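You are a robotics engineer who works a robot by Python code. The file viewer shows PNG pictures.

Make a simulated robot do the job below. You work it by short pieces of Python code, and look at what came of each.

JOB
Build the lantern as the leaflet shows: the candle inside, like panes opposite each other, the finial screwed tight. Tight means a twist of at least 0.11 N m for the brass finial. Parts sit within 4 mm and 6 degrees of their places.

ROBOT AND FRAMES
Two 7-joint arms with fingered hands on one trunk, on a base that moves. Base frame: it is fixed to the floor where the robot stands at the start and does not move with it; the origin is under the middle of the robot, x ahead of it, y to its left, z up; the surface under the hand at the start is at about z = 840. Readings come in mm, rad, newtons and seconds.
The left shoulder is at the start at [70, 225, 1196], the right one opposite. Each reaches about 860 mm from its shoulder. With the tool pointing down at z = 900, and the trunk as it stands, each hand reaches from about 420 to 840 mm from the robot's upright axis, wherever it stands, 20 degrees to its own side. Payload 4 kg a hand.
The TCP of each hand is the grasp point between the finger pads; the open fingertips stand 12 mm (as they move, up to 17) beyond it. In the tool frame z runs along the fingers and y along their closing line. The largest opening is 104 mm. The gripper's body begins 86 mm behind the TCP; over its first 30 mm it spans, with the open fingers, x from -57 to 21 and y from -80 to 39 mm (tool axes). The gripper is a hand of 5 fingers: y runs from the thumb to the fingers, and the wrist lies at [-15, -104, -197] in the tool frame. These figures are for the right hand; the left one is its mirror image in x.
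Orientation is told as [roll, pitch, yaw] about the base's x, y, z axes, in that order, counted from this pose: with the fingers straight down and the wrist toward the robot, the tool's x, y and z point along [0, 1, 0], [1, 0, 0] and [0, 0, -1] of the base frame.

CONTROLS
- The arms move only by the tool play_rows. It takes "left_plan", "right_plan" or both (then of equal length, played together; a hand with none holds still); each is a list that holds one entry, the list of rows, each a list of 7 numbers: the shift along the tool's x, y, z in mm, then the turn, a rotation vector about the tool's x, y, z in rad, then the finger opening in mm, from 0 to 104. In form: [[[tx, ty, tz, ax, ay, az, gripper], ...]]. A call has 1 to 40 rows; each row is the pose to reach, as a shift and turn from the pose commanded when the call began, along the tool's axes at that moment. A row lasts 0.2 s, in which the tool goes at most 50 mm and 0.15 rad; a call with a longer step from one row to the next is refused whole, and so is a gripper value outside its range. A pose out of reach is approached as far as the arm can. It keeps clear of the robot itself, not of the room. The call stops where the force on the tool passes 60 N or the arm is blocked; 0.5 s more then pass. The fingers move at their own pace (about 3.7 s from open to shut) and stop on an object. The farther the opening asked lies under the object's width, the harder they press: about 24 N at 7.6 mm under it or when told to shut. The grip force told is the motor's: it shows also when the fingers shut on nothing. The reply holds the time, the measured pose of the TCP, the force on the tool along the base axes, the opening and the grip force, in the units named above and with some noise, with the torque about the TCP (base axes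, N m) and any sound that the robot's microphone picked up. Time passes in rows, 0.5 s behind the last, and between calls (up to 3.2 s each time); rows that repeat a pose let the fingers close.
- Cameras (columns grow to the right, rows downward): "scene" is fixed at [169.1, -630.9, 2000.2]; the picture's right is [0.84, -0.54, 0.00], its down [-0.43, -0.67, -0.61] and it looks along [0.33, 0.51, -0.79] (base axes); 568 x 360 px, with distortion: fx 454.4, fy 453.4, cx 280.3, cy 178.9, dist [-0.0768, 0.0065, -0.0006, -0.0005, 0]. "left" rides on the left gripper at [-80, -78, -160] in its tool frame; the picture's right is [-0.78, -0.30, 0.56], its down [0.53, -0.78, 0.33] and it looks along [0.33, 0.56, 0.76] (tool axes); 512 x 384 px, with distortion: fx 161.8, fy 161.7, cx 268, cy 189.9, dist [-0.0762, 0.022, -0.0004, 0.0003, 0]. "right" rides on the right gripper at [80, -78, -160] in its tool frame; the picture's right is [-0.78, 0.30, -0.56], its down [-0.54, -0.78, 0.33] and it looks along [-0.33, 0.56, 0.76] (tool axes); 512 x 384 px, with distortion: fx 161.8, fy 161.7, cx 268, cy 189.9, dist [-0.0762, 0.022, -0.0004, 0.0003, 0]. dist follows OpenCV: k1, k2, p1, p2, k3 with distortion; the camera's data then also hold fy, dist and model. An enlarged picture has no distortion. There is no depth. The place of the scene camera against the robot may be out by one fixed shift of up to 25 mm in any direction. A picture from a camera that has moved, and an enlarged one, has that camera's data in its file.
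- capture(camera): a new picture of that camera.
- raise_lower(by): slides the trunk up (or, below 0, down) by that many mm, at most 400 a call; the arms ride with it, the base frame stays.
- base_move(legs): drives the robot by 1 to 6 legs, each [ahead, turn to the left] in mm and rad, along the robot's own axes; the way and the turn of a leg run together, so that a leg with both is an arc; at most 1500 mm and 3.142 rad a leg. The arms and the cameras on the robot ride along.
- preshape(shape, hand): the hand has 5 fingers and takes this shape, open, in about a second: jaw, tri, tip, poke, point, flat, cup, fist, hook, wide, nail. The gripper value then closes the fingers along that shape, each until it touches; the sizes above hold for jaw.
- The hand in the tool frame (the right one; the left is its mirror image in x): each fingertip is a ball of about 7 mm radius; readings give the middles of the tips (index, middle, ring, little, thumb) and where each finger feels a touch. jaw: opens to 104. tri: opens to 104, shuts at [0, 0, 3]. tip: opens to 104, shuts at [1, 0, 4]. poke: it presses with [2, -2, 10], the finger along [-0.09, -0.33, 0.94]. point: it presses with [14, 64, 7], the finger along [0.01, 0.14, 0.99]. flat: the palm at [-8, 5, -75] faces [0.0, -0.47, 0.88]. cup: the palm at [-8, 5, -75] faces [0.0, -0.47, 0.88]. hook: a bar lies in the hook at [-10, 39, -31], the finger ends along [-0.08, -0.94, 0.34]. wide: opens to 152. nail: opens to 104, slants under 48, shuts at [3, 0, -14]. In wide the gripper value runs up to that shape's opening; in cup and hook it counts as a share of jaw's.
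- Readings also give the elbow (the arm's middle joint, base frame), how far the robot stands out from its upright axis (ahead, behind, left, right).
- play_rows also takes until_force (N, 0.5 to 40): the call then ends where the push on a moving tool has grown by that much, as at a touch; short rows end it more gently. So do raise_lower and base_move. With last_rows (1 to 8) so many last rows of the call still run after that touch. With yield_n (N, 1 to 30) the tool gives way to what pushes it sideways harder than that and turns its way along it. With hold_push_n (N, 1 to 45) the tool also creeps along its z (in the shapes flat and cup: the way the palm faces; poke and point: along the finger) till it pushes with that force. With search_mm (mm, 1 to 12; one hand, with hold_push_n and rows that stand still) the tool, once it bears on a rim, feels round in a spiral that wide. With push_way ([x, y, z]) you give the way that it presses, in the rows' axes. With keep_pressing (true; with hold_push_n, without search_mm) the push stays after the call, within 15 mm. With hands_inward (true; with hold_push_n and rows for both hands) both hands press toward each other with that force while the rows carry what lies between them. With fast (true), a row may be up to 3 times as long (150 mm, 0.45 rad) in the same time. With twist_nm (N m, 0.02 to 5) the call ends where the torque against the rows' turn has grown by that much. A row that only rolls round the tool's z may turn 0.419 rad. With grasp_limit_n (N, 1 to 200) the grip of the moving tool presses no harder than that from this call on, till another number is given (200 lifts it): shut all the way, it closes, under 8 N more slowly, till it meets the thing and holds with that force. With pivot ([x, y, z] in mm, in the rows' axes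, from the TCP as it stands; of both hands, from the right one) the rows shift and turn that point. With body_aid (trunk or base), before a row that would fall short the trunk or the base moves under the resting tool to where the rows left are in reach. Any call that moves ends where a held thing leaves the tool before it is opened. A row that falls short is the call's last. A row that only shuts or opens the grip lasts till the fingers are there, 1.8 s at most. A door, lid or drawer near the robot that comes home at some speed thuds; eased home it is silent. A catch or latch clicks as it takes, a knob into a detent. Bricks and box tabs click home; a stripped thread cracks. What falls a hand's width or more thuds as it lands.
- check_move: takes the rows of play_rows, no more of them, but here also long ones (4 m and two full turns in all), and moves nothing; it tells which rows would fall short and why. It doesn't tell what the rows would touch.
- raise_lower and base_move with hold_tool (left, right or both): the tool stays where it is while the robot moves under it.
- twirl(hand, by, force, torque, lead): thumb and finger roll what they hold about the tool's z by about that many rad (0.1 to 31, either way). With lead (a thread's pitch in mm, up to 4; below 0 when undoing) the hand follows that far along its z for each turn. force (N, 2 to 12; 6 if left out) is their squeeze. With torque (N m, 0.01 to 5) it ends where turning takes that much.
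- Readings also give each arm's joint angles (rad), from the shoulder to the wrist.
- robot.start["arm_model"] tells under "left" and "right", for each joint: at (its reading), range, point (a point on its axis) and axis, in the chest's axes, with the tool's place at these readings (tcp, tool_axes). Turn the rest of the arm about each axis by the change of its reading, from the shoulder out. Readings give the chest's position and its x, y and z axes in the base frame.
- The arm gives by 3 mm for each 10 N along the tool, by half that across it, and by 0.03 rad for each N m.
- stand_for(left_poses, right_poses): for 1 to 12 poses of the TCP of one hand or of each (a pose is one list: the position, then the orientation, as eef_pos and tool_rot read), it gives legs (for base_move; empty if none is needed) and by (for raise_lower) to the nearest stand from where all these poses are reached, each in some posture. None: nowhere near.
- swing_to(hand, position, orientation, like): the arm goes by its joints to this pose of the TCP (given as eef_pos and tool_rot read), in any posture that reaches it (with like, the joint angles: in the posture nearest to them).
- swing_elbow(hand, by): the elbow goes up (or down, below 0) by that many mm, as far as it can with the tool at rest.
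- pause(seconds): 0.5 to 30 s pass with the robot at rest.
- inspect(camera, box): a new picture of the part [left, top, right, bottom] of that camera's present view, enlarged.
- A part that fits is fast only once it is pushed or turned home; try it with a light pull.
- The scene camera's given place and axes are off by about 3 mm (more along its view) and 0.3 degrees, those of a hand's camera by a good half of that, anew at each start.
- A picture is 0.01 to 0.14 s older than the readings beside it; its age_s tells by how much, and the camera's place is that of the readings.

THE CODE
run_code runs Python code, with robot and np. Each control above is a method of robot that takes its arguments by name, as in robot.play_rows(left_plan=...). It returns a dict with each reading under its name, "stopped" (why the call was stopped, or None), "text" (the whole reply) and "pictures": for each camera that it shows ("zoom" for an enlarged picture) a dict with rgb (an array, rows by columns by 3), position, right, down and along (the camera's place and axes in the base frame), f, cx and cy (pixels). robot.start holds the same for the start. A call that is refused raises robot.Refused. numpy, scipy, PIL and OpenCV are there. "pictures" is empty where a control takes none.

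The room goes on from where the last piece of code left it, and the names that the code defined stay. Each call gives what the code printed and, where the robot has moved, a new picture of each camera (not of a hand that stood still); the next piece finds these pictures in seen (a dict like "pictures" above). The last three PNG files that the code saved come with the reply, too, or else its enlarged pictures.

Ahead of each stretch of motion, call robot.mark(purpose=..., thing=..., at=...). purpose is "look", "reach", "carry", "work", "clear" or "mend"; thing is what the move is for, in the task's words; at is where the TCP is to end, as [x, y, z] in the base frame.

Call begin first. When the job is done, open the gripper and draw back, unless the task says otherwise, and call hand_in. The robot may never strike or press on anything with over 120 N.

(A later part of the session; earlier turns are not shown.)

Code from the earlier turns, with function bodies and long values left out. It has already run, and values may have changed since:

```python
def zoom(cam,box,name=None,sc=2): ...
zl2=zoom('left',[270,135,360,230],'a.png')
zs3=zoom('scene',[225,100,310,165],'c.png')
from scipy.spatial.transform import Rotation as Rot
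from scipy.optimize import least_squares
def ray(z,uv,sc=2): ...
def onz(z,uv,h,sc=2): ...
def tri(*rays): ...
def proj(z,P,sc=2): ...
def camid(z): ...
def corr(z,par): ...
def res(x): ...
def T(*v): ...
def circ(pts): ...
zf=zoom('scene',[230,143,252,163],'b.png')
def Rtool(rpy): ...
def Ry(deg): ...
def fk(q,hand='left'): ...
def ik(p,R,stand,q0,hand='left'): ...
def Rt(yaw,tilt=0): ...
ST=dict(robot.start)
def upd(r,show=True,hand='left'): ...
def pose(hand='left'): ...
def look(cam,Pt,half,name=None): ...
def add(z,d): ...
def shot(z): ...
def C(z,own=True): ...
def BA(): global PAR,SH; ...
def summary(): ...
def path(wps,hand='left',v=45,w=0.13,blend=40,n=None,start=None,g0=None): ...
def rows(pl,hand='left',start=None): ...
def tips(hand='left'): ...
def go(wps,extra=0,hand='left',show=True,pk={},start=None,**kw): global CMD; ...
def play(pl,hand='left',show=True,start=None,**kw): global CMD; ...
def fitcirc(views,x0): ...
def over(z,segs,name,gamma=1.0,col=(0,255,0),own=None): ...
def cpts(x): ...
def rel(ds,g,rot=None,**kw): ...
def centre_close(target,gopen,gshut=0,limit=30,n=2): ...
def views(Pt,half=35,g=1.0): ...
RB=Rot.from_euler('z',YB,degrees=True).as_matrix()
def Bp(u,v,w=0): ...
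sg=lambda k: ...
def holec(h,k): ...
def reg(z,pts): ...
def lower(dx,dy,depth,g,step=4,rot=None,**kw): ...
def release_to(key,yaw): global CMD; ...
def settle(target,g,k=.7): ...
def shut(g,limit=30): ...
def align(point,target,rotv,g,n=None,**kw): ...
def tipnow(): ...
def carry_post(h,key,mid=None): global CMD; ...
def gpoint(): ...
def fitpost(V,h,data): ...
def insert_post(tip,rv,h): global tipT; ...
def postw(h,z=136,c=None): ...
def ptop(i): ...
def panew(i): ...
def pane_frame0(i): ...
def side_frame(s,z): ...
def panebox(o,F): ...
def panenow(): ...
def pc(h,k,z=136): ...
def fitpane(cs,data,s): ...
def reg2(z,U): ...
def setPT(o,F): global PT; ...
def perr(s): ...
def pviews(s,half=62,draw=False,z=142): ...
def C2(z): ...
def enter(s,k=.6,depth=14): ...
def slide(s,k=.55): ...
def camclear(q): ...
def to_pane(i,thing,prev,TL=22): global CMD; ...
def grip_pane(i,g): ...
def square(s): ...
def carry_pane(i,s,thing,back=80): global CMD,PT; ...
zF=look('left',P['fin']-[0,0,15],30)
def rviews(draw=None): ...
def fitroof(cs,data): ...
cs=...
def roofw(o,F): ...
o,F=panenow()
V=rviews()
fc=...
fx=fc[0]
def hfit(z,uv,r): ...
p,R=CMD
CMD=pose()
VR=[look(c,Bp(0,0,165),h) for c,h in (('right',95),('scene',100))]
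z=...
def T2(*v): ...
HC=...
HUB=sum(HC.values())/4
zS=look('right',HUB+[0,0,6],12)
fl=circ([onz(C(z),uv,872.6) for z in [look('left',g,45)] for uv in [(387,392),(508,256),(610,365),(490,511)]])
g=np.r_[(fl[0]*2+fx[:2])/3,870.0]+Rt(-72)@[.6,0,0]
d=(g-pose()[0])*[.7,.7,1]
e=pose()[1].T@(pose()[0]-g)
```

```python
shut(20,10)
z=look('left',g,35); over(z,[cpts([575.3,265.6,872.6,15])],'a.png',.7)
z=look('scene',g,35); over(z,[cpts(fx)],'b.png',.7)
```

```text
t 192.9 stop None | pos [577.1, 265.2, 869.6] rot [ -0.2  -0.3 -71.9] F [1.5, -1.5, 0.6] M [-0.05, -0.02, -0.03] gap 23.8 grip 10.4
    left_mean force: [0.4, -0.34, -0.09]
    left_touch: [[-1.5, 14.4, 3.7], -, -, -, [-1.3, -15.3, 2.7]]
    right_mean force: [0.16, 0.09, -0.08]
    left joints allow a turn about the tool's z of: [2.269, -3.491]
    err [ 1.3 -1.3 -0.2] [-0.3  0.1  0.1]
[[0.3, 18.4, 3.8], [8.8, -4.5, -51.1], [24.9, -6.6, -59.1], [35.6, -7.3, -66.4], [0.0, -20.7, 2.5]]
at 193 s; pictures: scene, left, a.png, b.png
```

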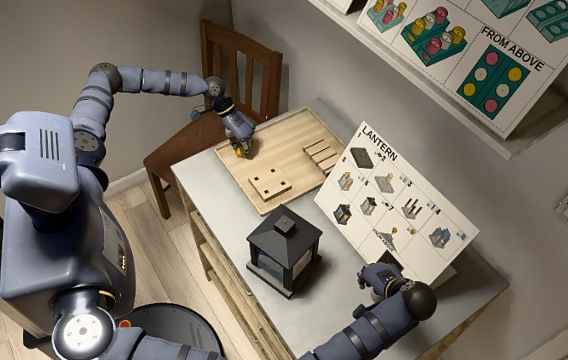

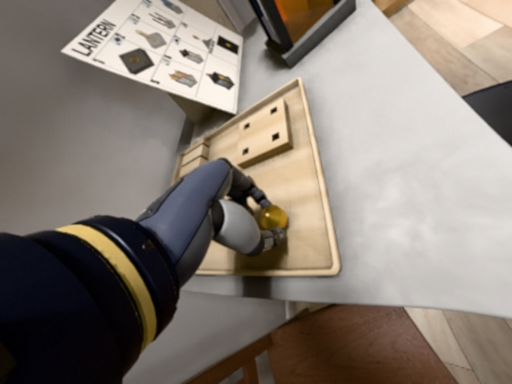

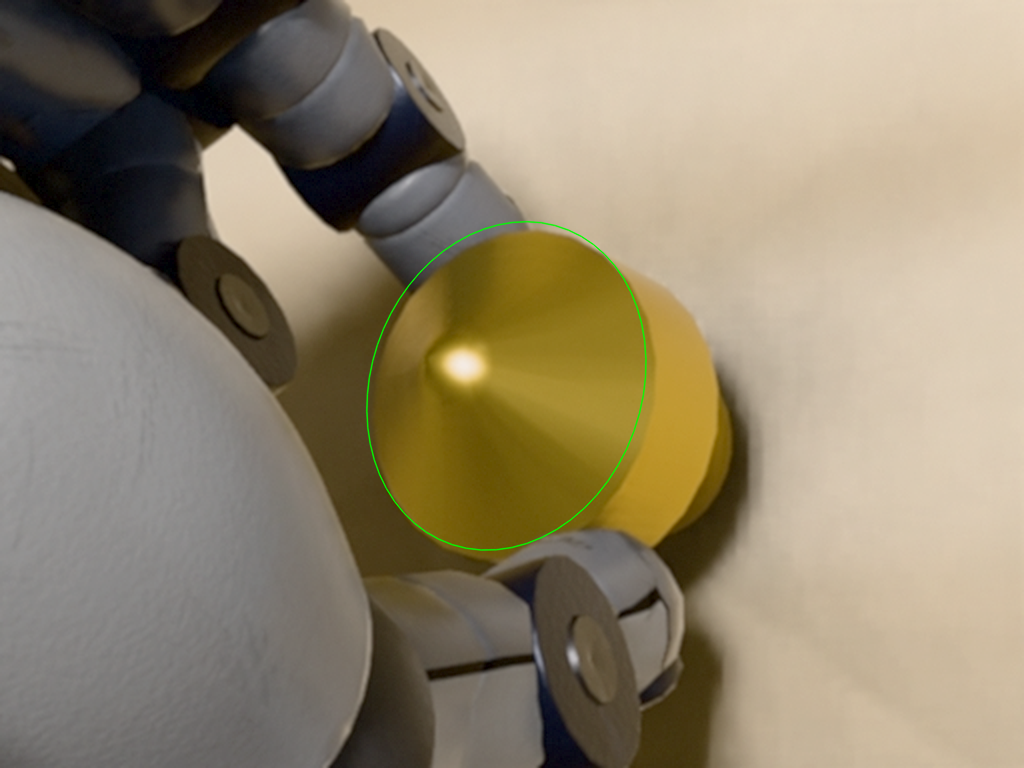

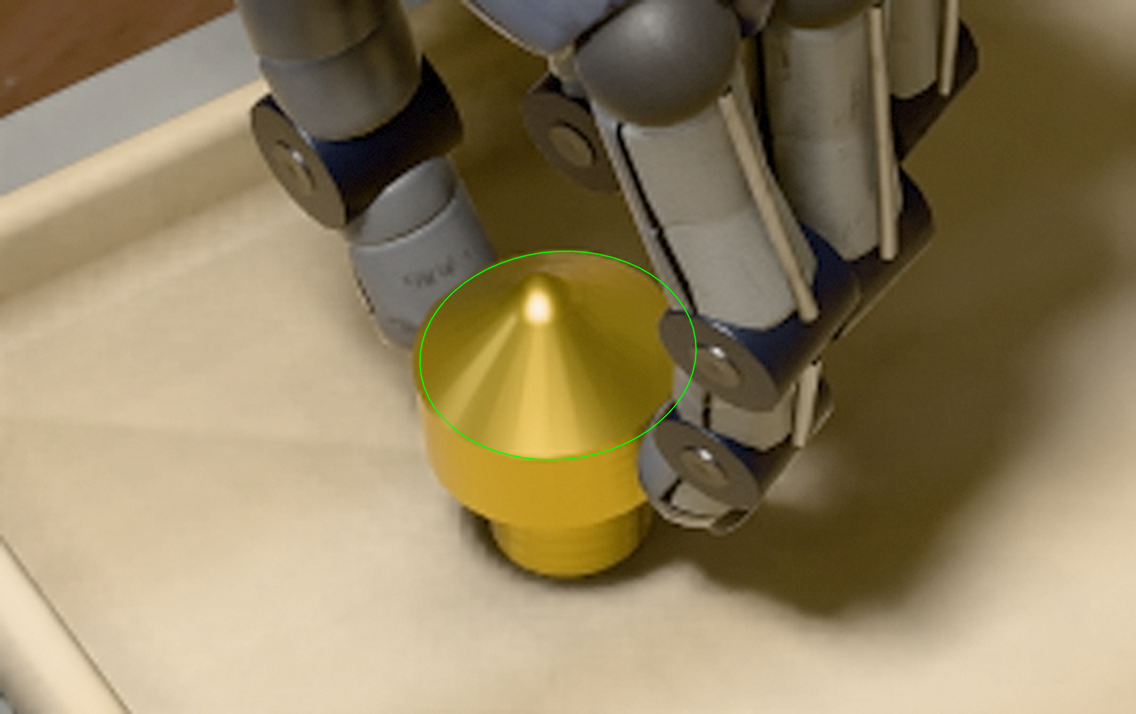

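```python
CMD=pose(); p,R=CMD
setPT(np.array([574.3,265.6,845.8]),np.eye(3))
R2=Rt(-72); t=HUB+[0,0,18]-R2@PT[0]
robot.mark(purpose='carry',thing='finial',at=(t-[0,0,10]).tolist())
pl=path([(p+[0,0,25],R,20,2.2),(p+[-10,-30,130],R,20),([515,0,1130],R2,20),(t+[0,0,30],R2,20),(t,R2,20,2)],start=CMD,blend=25,v=38)
tx=robot.check_move(left_plan=[rows(pl,start=CMD)])['text']; print(tx.split('\n')[0],t)
if tx.startswith('every'): play(pl+[pl[-1]]*2); print(ST['left_fingertips'])
def fviews(draw=None,half=28):
    V=[look(c,HUB+[0,0,24],half) for c in ('left','right','scene')]
    for z,n in zip(V,'abc'): over(z,draw or [],n+'.png',.7,own=C2(z))
    return V
V=fviews()
```

```text
every row is in reach [ 484.4 -145.5 1102. ]
t 197.7 stop None | pos [482.6, -147.2, 1101.4] rot [  0.1   0.2 -71.8] F [-0.1, -0.3, -0.3] M [-0.01, 0.01, -0.05] gap 23.0 grip 9.5
    left_mean force: [-0.04, 0.45, -0.58]
    left_touch: [[-1.4, 12.8, 4.2], -, -, -, [-0.8, -16.2, 3.5]]
    right_mean force: [-0.23, 0.05, 0.34]
    left joints allow a turn about the tool's z of: [2.618, -3.142]
    err [-1.8 -1.7 -0.6] [ 0.2 -0.1  0.2]
[[0.3, 18.4, 3.8], [8.0, -3.2, -57.6], [24.8, -5.7, -64.3], [37.2, -6.7, -70.2], [0.0, -20.7, 2.5]]
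at 198 s; pictures: scene, left, a.png, b.png, c.png
```

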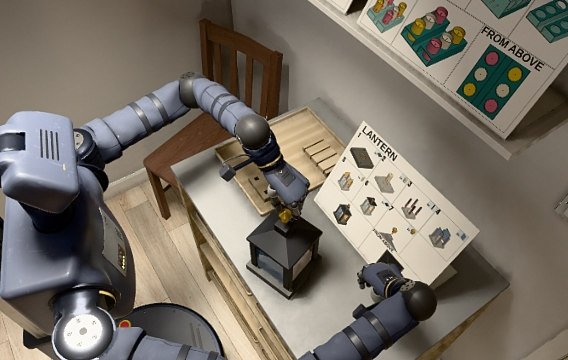

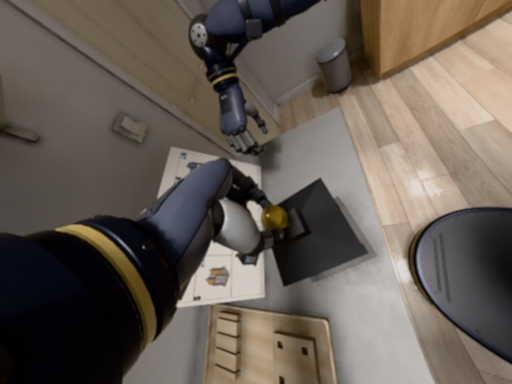

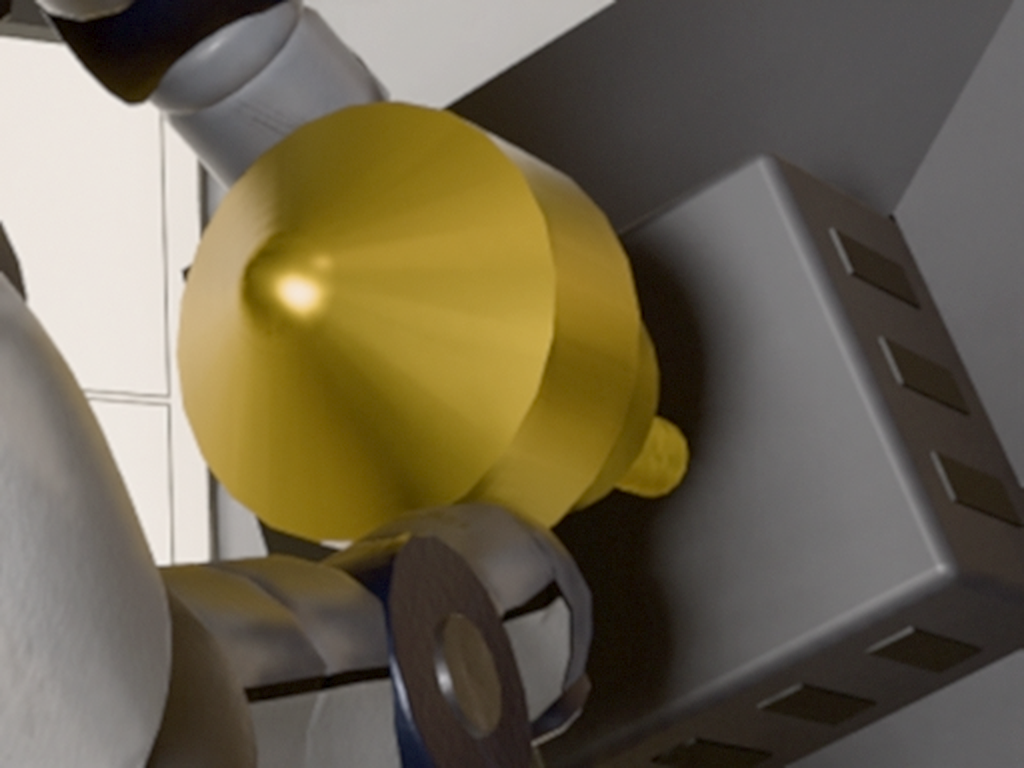

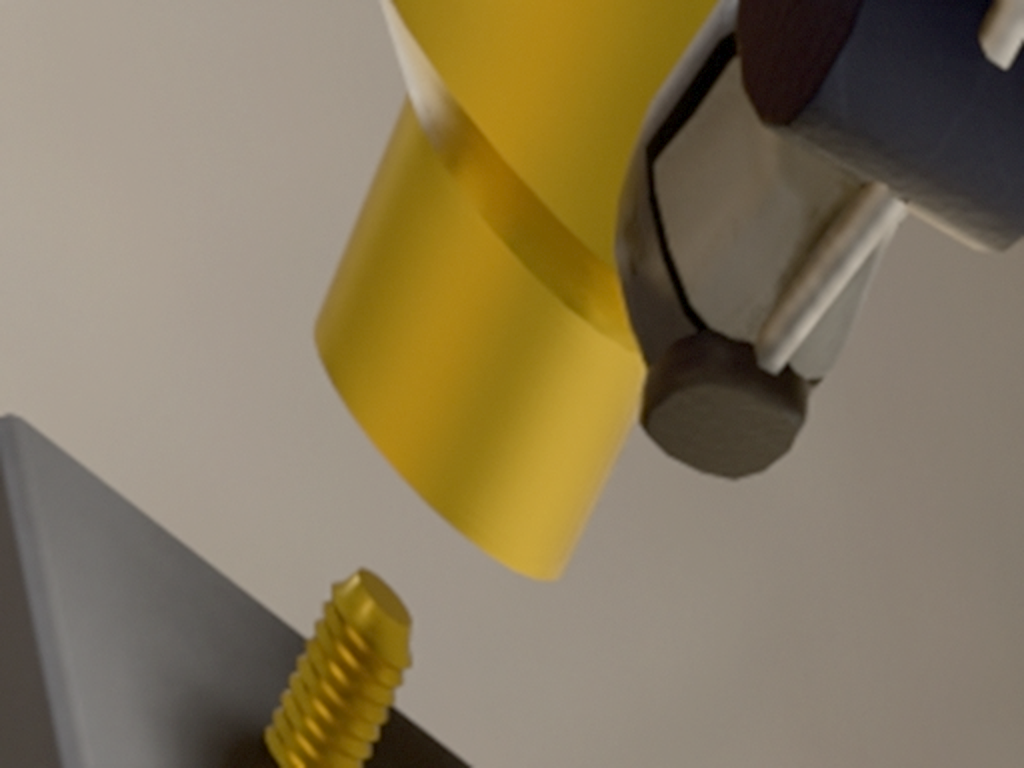

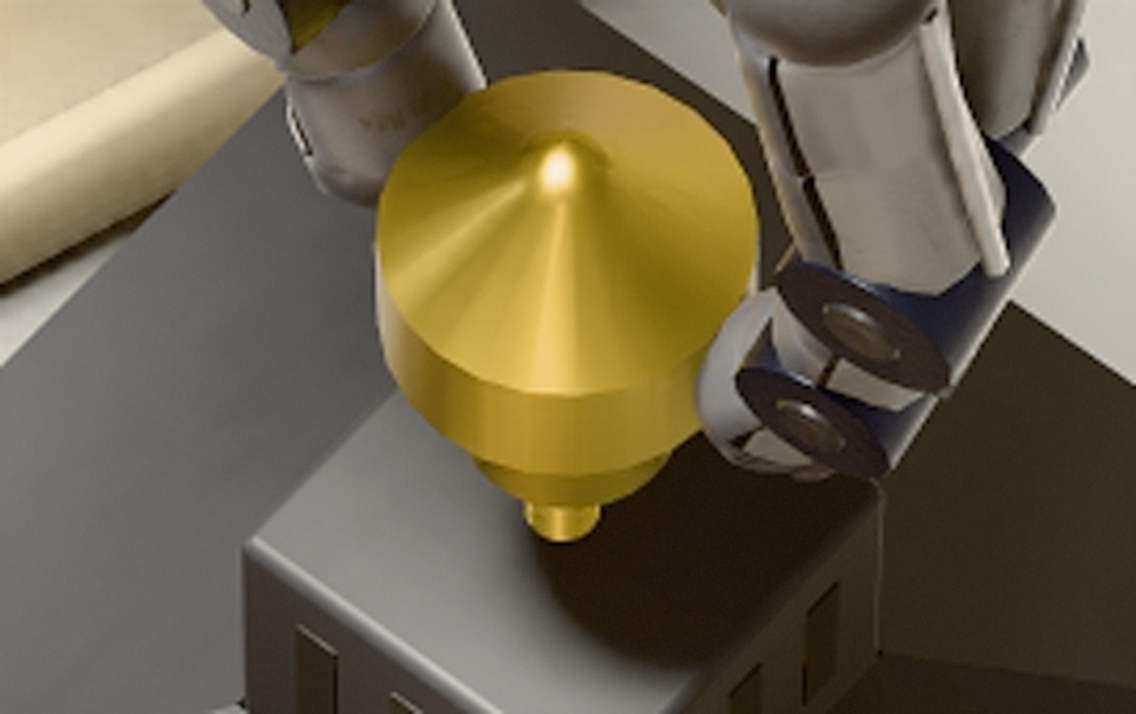

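```python
STUD=T2((zS,(560,363)),(VR[1],(571,281)),(V[1],(383,598)))[0]; print(STUD, onz(C2(V[2]),(563,511),HUB[2]), HUB)
def fitfin(cs,data,p0=None):
    o0,F0=p0 or panenow()
    mk=lambda x:(o0+x[:3],Rot.from_rotvec(np.r_[x[3:5],0]).as_matrix())
    def f(x):
        o,F=mk(x); r=[]; n=F[:,2]
        for c,d in zip(cs,data):
            for k,pts in d.items():
                h,rad={'s':(0,x[5]),'b':(x[6],x[8]),'t':(x[7],x[8])}[k]; cc=o+n*h
                a=np.linspace(0,2*np.pi,721); cur=proj(c,cc+rad*(np.outer(np.cos(a),F[:,0])+np.outer(np.sin(a),F[:,1])))
                for uv in pts:
                    i=np.argmin(np.linalg.norm(cur[:-1]-uv,axis=1)); t=cur[i+1]-cur[i-1 if i else -2]; t/=np.linalg.norm(t); q=uv-cur[i]; r.append((t[0]*q[1]-t[1]*q[0])/2.5)
        return np.r_[r,(x[5:]-FD)/FS]
    so=least_squares(f,np.r_[np.zeros(5),FD],loss='soft_l1',diff_step=None,x_scale=[1,1,1,.02,.02,1,1,1,1]); o,F=mk(so.x)
    print('foot-stud',o-np.r_[SX,HUB[2]+10],'tilt',np.degrees(so.x[3:5]),'dims',so.x[5:],'rms',np.std(so.fun).round(2),np.abs(so.fun).max().round(1)); return o,F,np.r_[so.x[3:5],0]
FD=np.array([8.5,14.7,26.7,15]); FS=np.array([1,1,1,.2]); SX=(STUD[:2]+HUB[:2])/2
cs=[reg(V[0],[(np.r_[SX,HUB[2]],(654,457)),(HC['--'],(766,155)),(HC['-+'],(947,572))]),reg(V[1],[(np.r_[SX,HUB[2]+10],(383,598))]),reg(V[2],[(np.r_[SX,HUB[2]],(563,511)),(HC['-+'],(243,542))])]
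o,F,rv=fitfin(cs,[dict(t=[(178,345),(385,101),(556,290),(340,541),(230,190),(520,175),(520,425),(230,497)],b=[(605,220),(636,300),(636,400),(600,470)],s=[(655,350),(660,395),(645,445),(610,492)]),
dict(s=[(314,335),(350,415),(420,497),(500,562),(550,582)],b=[(410,95),(470,200),(550,292),(635,352)],t=[(400,10),(470,120),(560,222),(615,265)]),
dict(t=[(376,240),(570,69),(760,225),(570,396),(430,345),(700,345)],b=[(420,415),(560,476),(690,435)],s=[(490,478),(565,506),(650,478)])])
def finw(o,F):
    a=np.linspace(0,2*np.pi,60); return [o+F[:,2]*h+r*(np.outer(np.cos(a),F[:,0])+np.outer(np.sin(a),F[:,1])) for h,r in ((0,FD[0]),(FD[1],FD[3]),(FD[2],FD[3]))]
for z,c,n in zip(V,cs,'abc'): over(z,finw(o,F),n+'.png',.75,own=c)
```

```text
[ 481.8 -144.6 1070.6] [ 482.  -144.4 1060.2] [ 481.7 -144.9 1060.2]
  reg left [  0.  -14.1] res 6.25
  reg right [  3.  -67.2] res 1.25
  reg scene [-5.5 -3.1] res 2.25
foot-stud [ 2.4  3.  12.7] tilt [19.2 -8.9] dims [14.1 14.  17.  16.1] rms 10.01 33.3
at 198 s; pictures: a.png, b.png, c.png
```

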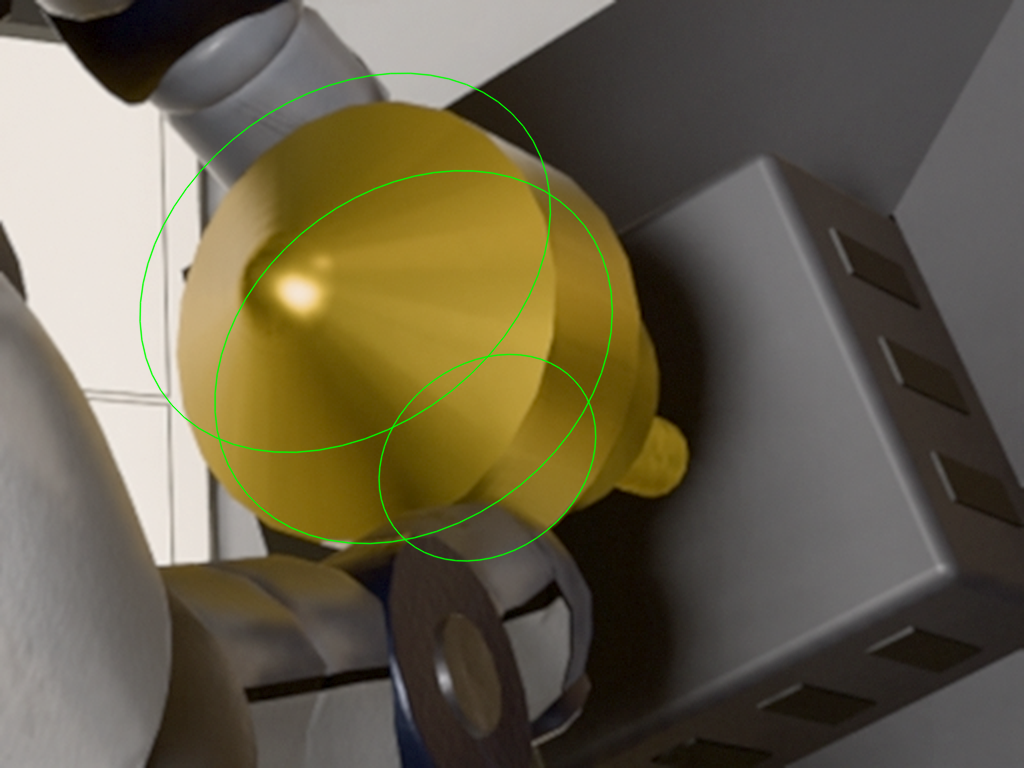

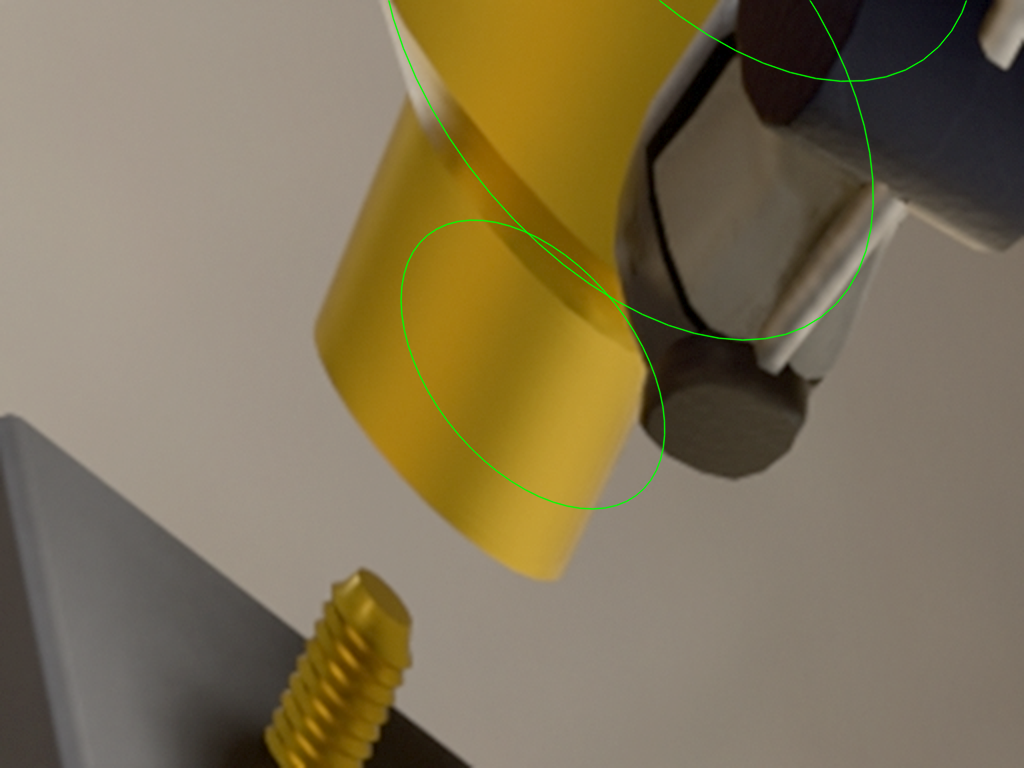

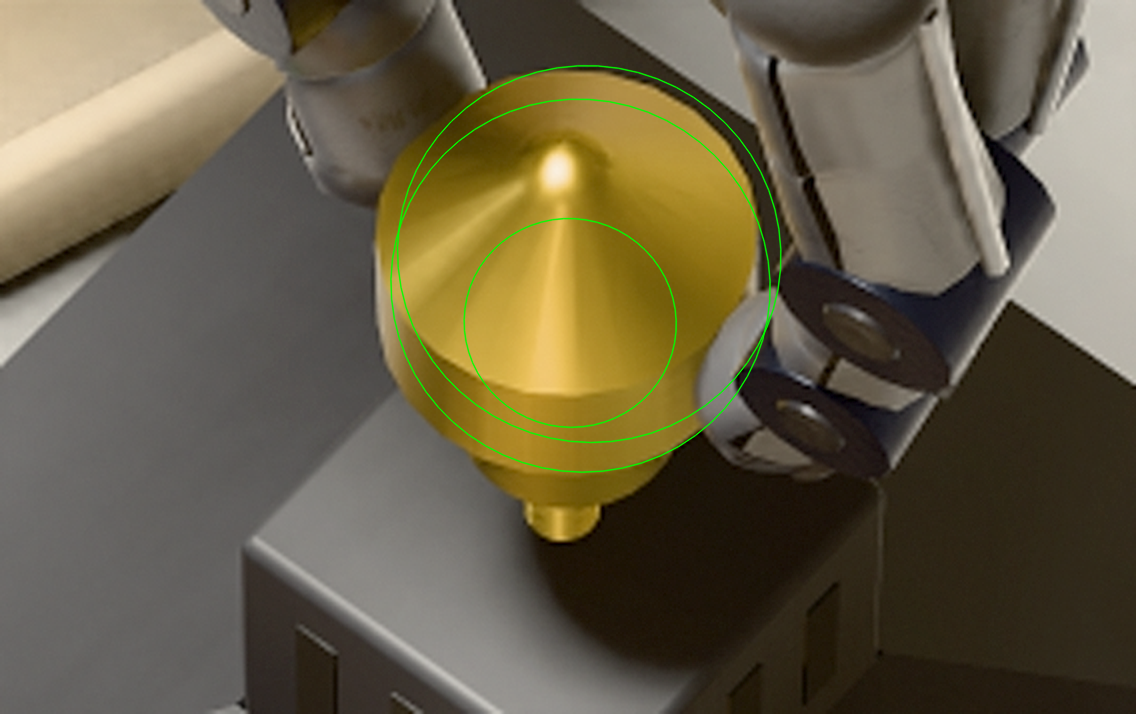

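```python
print(PT, panenow(), pose(), CMD)
```

```text
(array([-2.4, -1.4, 23.8]), array([[ 1. ,  0.3, -0. ],
       [ 0.3, -1. ,  0. ],
       [-0. , -0. , -1. ]])) (array([ 479.9, -146.6, 1077.6]), array([[ 1., -0., -0.],
       [ 0.,  1., -0.],
       [ 0.,  0.,  1.]])) (array([ 482.6, -147.2, 1101.4]), array([[ 1. ,  0.3,  0. ],
       [ 0.3, -1. ,  0. ],
       [ 0. , -0. , -1. ]])) (array([ 484.4, -145.5, 1102. ]), array([[ 1. ,  0.3,  0. ],
       [ 0.3, -1. ,  0. ],
       [ 0. ,  0. , -1. ]]))
at 198 s; pictures: none, as the robot has not moved
```

```python
o,F=panenow()
a=np.linspace(0,2*np.pi,30)
stud=[np.c_[SX[0]+3*np.cos(a),SX[1]+3*np.sin(a),np.full(30,HUB[2]+h)] for h in (0,10)]
V=fviews(finw(o,F)+stud+[np.array(list(HC)+[HC[0]])],half=36)
print(FD,FS,HC)
```

```text
Traceback (most recent call last):
  File "code94", line 4, in <module>
    V=fviews(finw(o,F)+stud+[np.array(list(HC)+[HC[0]])],half=36)
                                                ~~^^^
KeyError: 0
at 198 s; pictures: none, as the robot has not moved
```

```python
print(FD,FS,HC)
hc=np.array(list(HC.values())); cen=hc.mean(0); hc=hc[np.argsort(np.arctan2(hc[:,1]-cen[1],hc[:,0]-cen[0]))]; capw=[np.r_[hc,hc[:1]]]
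V=fviews(finw(o,F)+stud+capw,half=36)
```

```text
[ 8.5 14.7 26.7 15. ] [1.  1.  1.  0.2] {'-+': array([ 458.4, -132.7, 1060.1]), '--': array([ 469.7, -168.1, 1060.1]), '+-': array([ 505. , -157.3, 1060.2]), '++': array([ 493.5, -121.7, 1060.1])}
at 198 s; pictures: a.png, b.png, c.png
```

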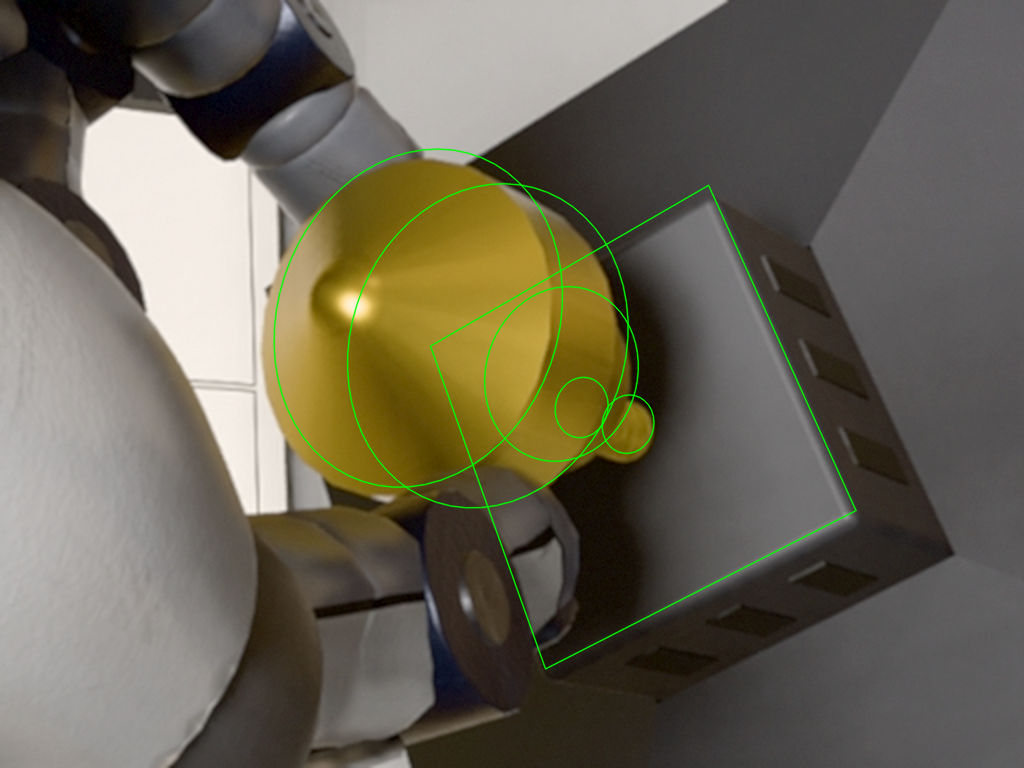

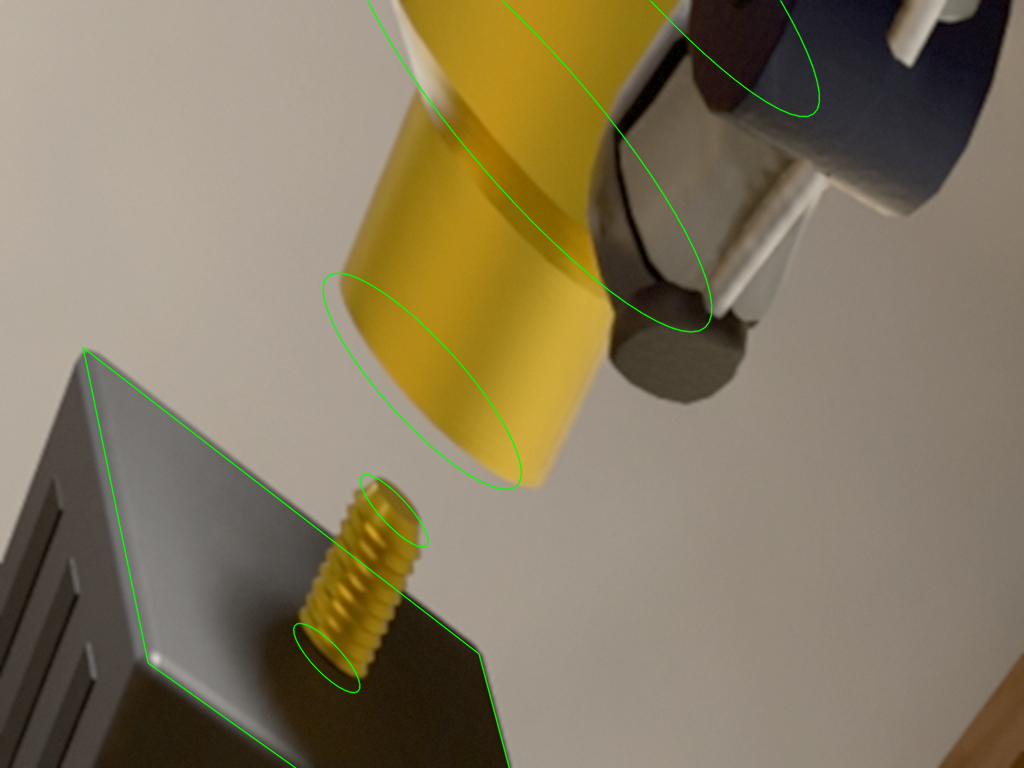

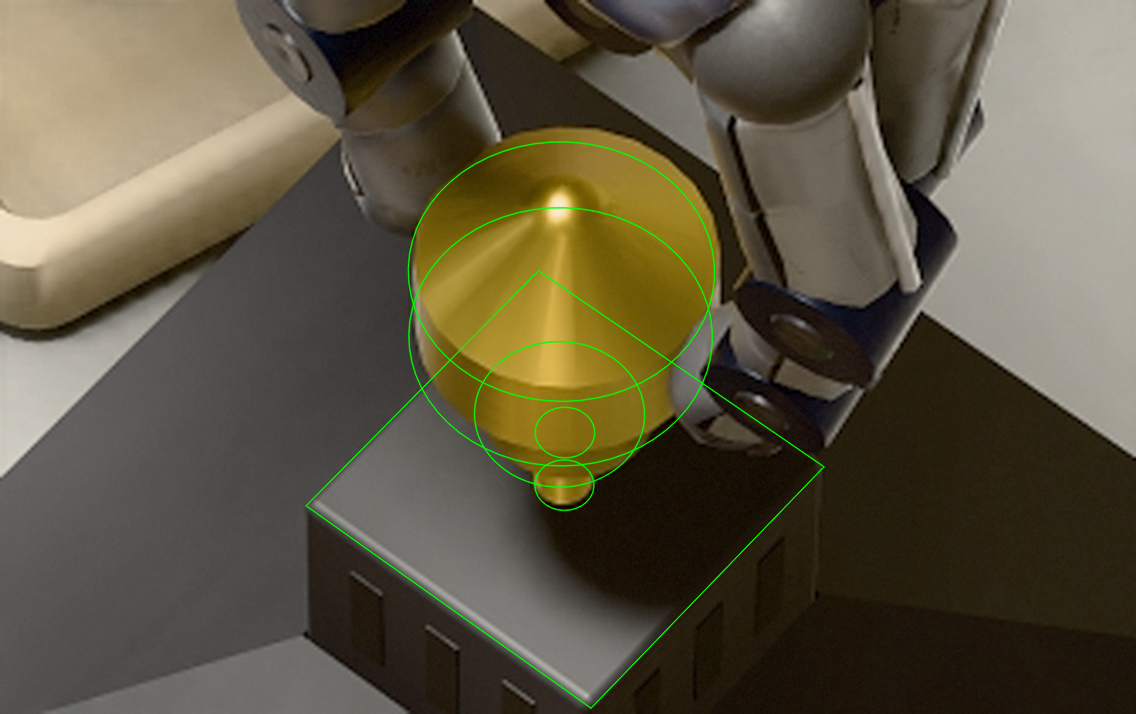

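```python
cL=C(V[0]); 
pts=[(HC[k],proj(cL,HC[k])+np.array([0,9.])) for k in HC]+[(np.r_[SX,HUB[2]],np.array([625,433.]))]
cs=[reg(V[0],pts),C2(V[1]),C2(V[2])]
data=[dict(t=[(263,350),(425,159),(551,310),(310,218),(520,208),(522,410),(310,460)],b=[(588,245),(613,305),(613,370),(590,430)],s=[(628,360),(632,400)]),
      dict(s=[(341,285),(365,345),(420,415),(480,468),(530,488)],b=[(405,20),(460,105),(530,190),(580,232)]),
      dict(t=[(412,258),(568,127),(720,255),(565,387),(458,348),(672,350)],b=[(450,410),(560,450),(650,430)])]
o,F,rv=fitfin(cs,data)
for z,c,n in zip(V,cs,'abc'): over(z,finw(o,F)+stud+capw,n+'.png',.7,own=c)
```

```text
reg left [ 0.5 -9.1] res 2.0
foot-stud [-1.  -1.4  8.4] tilt [ 0.7 -0.7] dims [ 9.  14.9 26.9 14.9] rms 1.03 3.4
at 198 s; pictures: a.png, b.png, c.png
```

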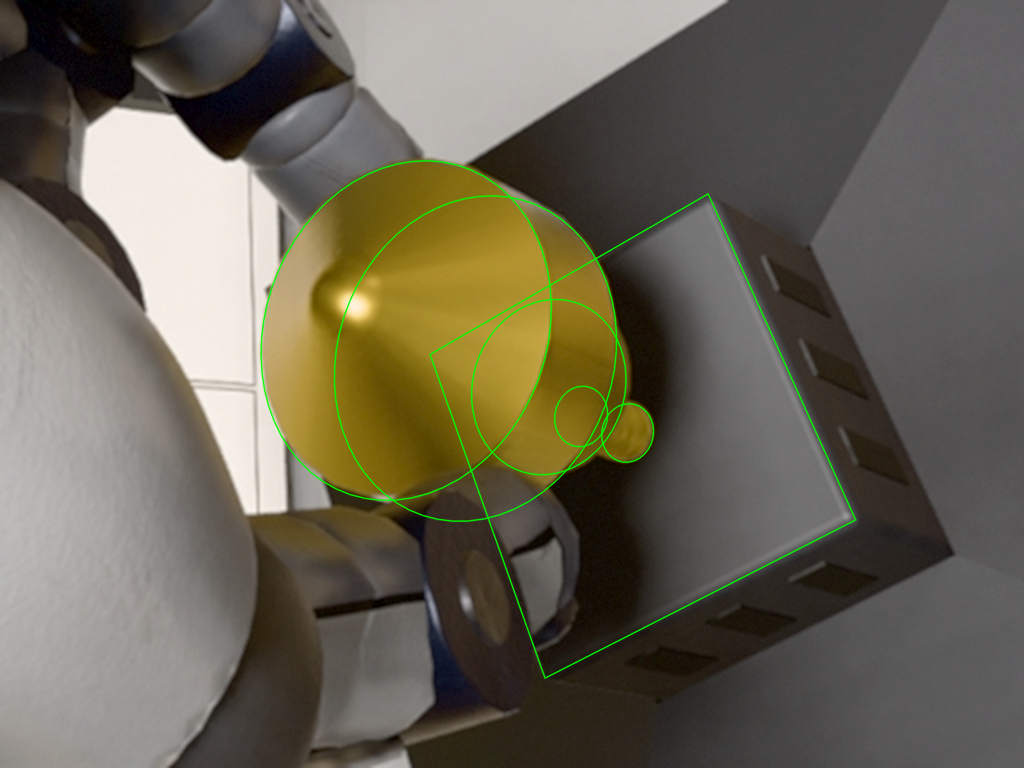

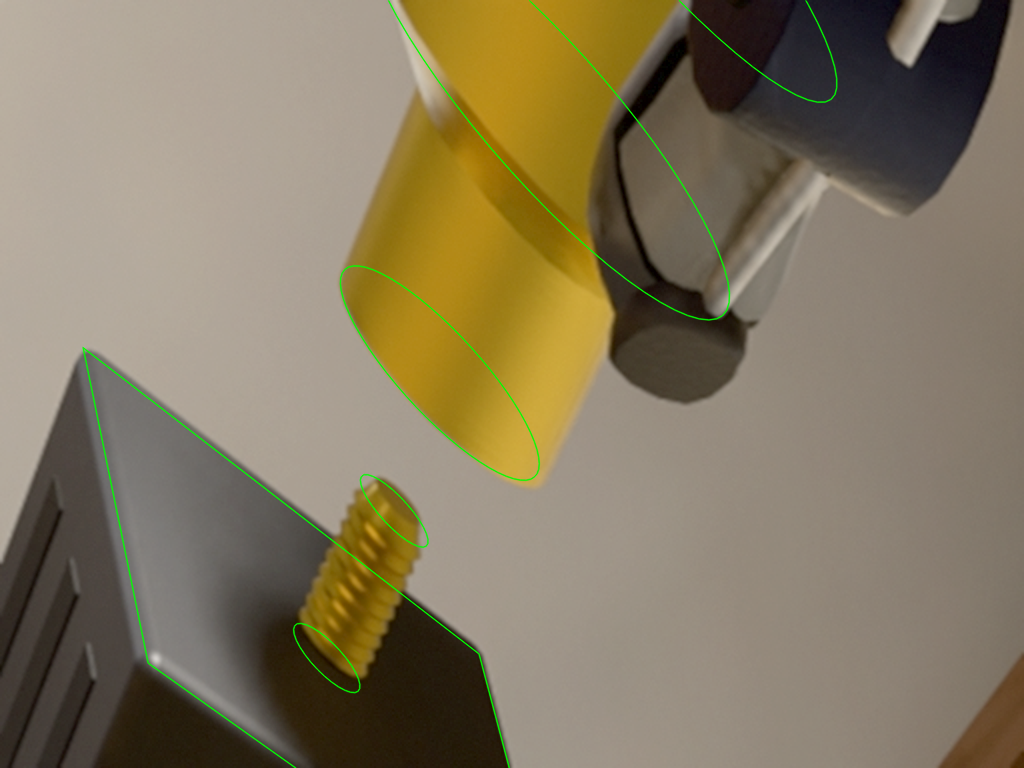

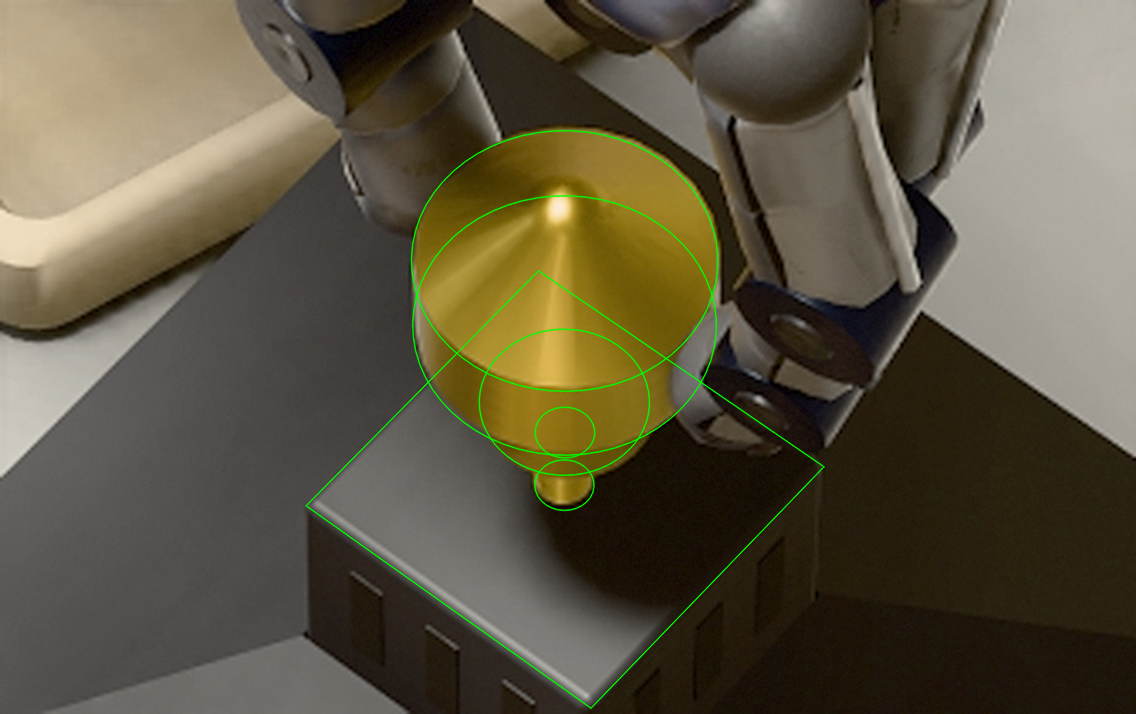

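```python
FD=np.array([9.,14.9,26.9,14.9])
setPT(o,F)
tgt=np.r_[SX,HUB[2]+10]
robot.mark(purpose='carry',thing='finial',at=[483.6,-145.8,1092.])
e=tgt-o
rel([[.6*e[0],.6*e[1],-3],[.6*e[0],.6*e[1],-6]],20)
print(panenow()[0]-tgt)
```

```text
t 198.5 stop None | pos [483.4, -146.1, 1095.3] rot [  0.1   0.1 -71.8] F [0.4, -0.1, -0.3] M [0.03, -0.03, -0.04] gap 23.0 grip 9.3
    left_touch: [[-1.3, 13.2, 4.6], -, -, -, [-1.0, -17.1, 2.7]]
    left joints allow a turn about the tool's z of: [2.793, -3.142]
    err [-1.6 -1.4 -0.7] [ 0.1 -0.1  0.2]
[-0.2 -0.3  2.3]
at 199 s; pictures: scene, left
```

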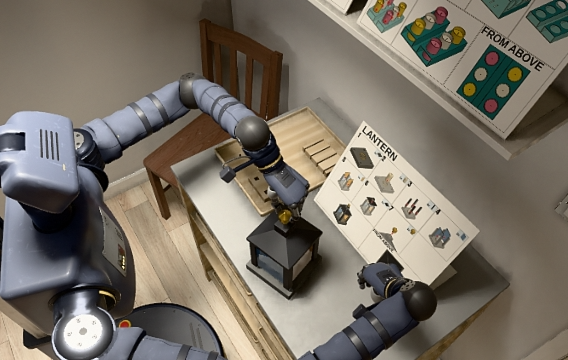

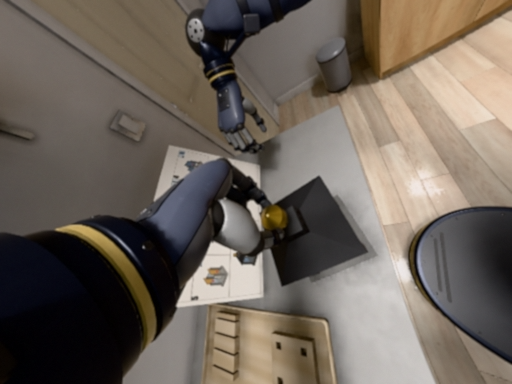

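```python
V=fviews(finw(*panenow())+stud+capw,half=36)
```

```text
at 199 s; pictures: a.png, b.png, c.png
```

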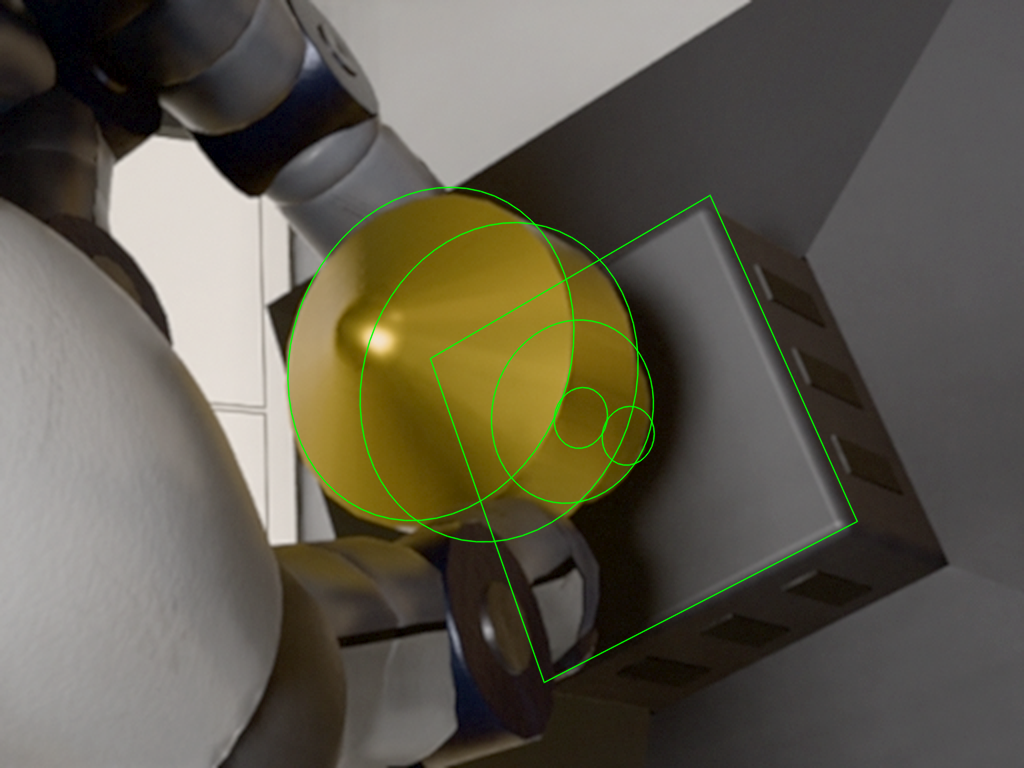

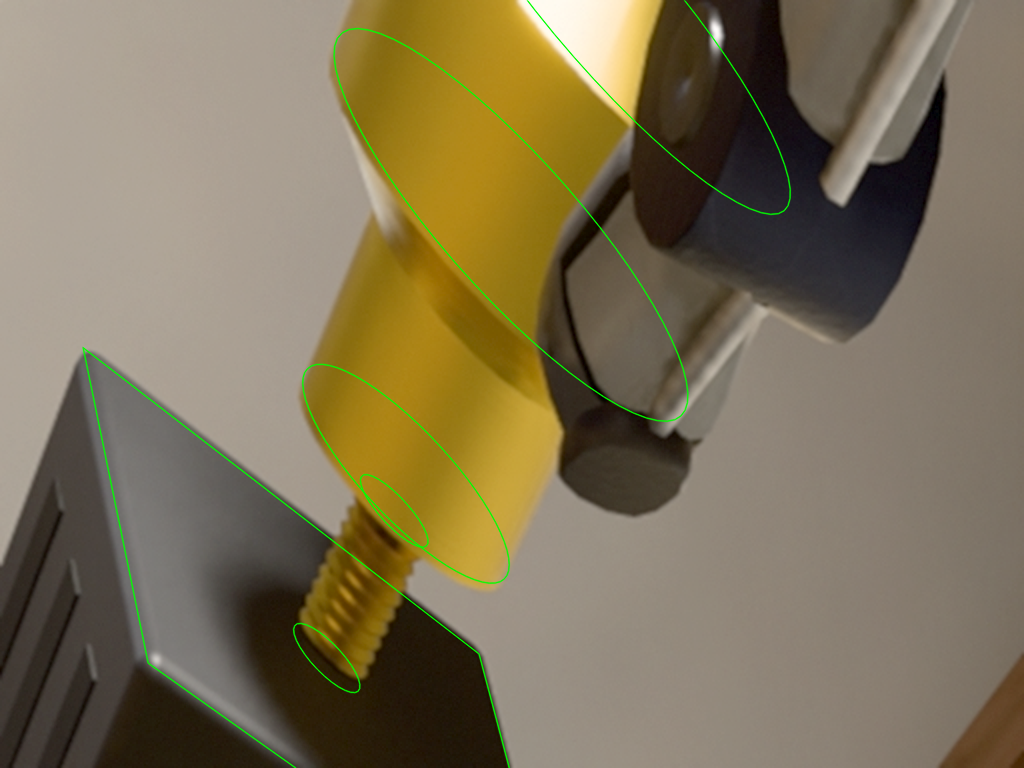

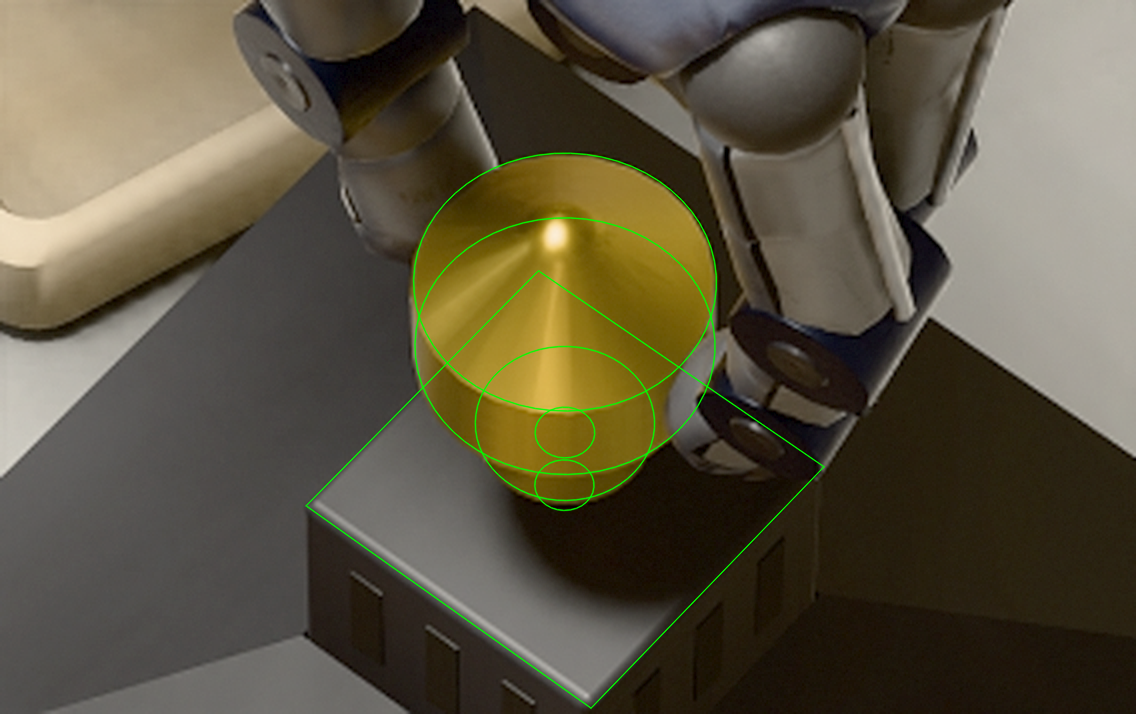

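```python
r=lower(.1,.1,8,20,step=1,until_force=2.5)
print(panenow()[0]-tgt)
V=fviews(finw(*panenow())+stud+capw,half=36)
```

```text
t 200.4 stop None | pos [482.3, -145.6, 1088.6] rot [  0.1   0.2 -71.8] F [-0.1, -0.1, 0.6] M [0.02, 0.01, 0.03] gap 22.7 grip 9.6
    left_touch: [[-1.0, 12.6, 4.2], -, -, -, [-0.7, -16.3, 3.3]]
    left joints allow a turn about the tool's z of: [2.793, -3.142]
    err [-2.8 -1.   0.6] [ 0.2 -0.1  0.2]
[-1.3  0.2 -4.4]
at 200 s; pictures: scene, left, a.png, b.png, c.png
```

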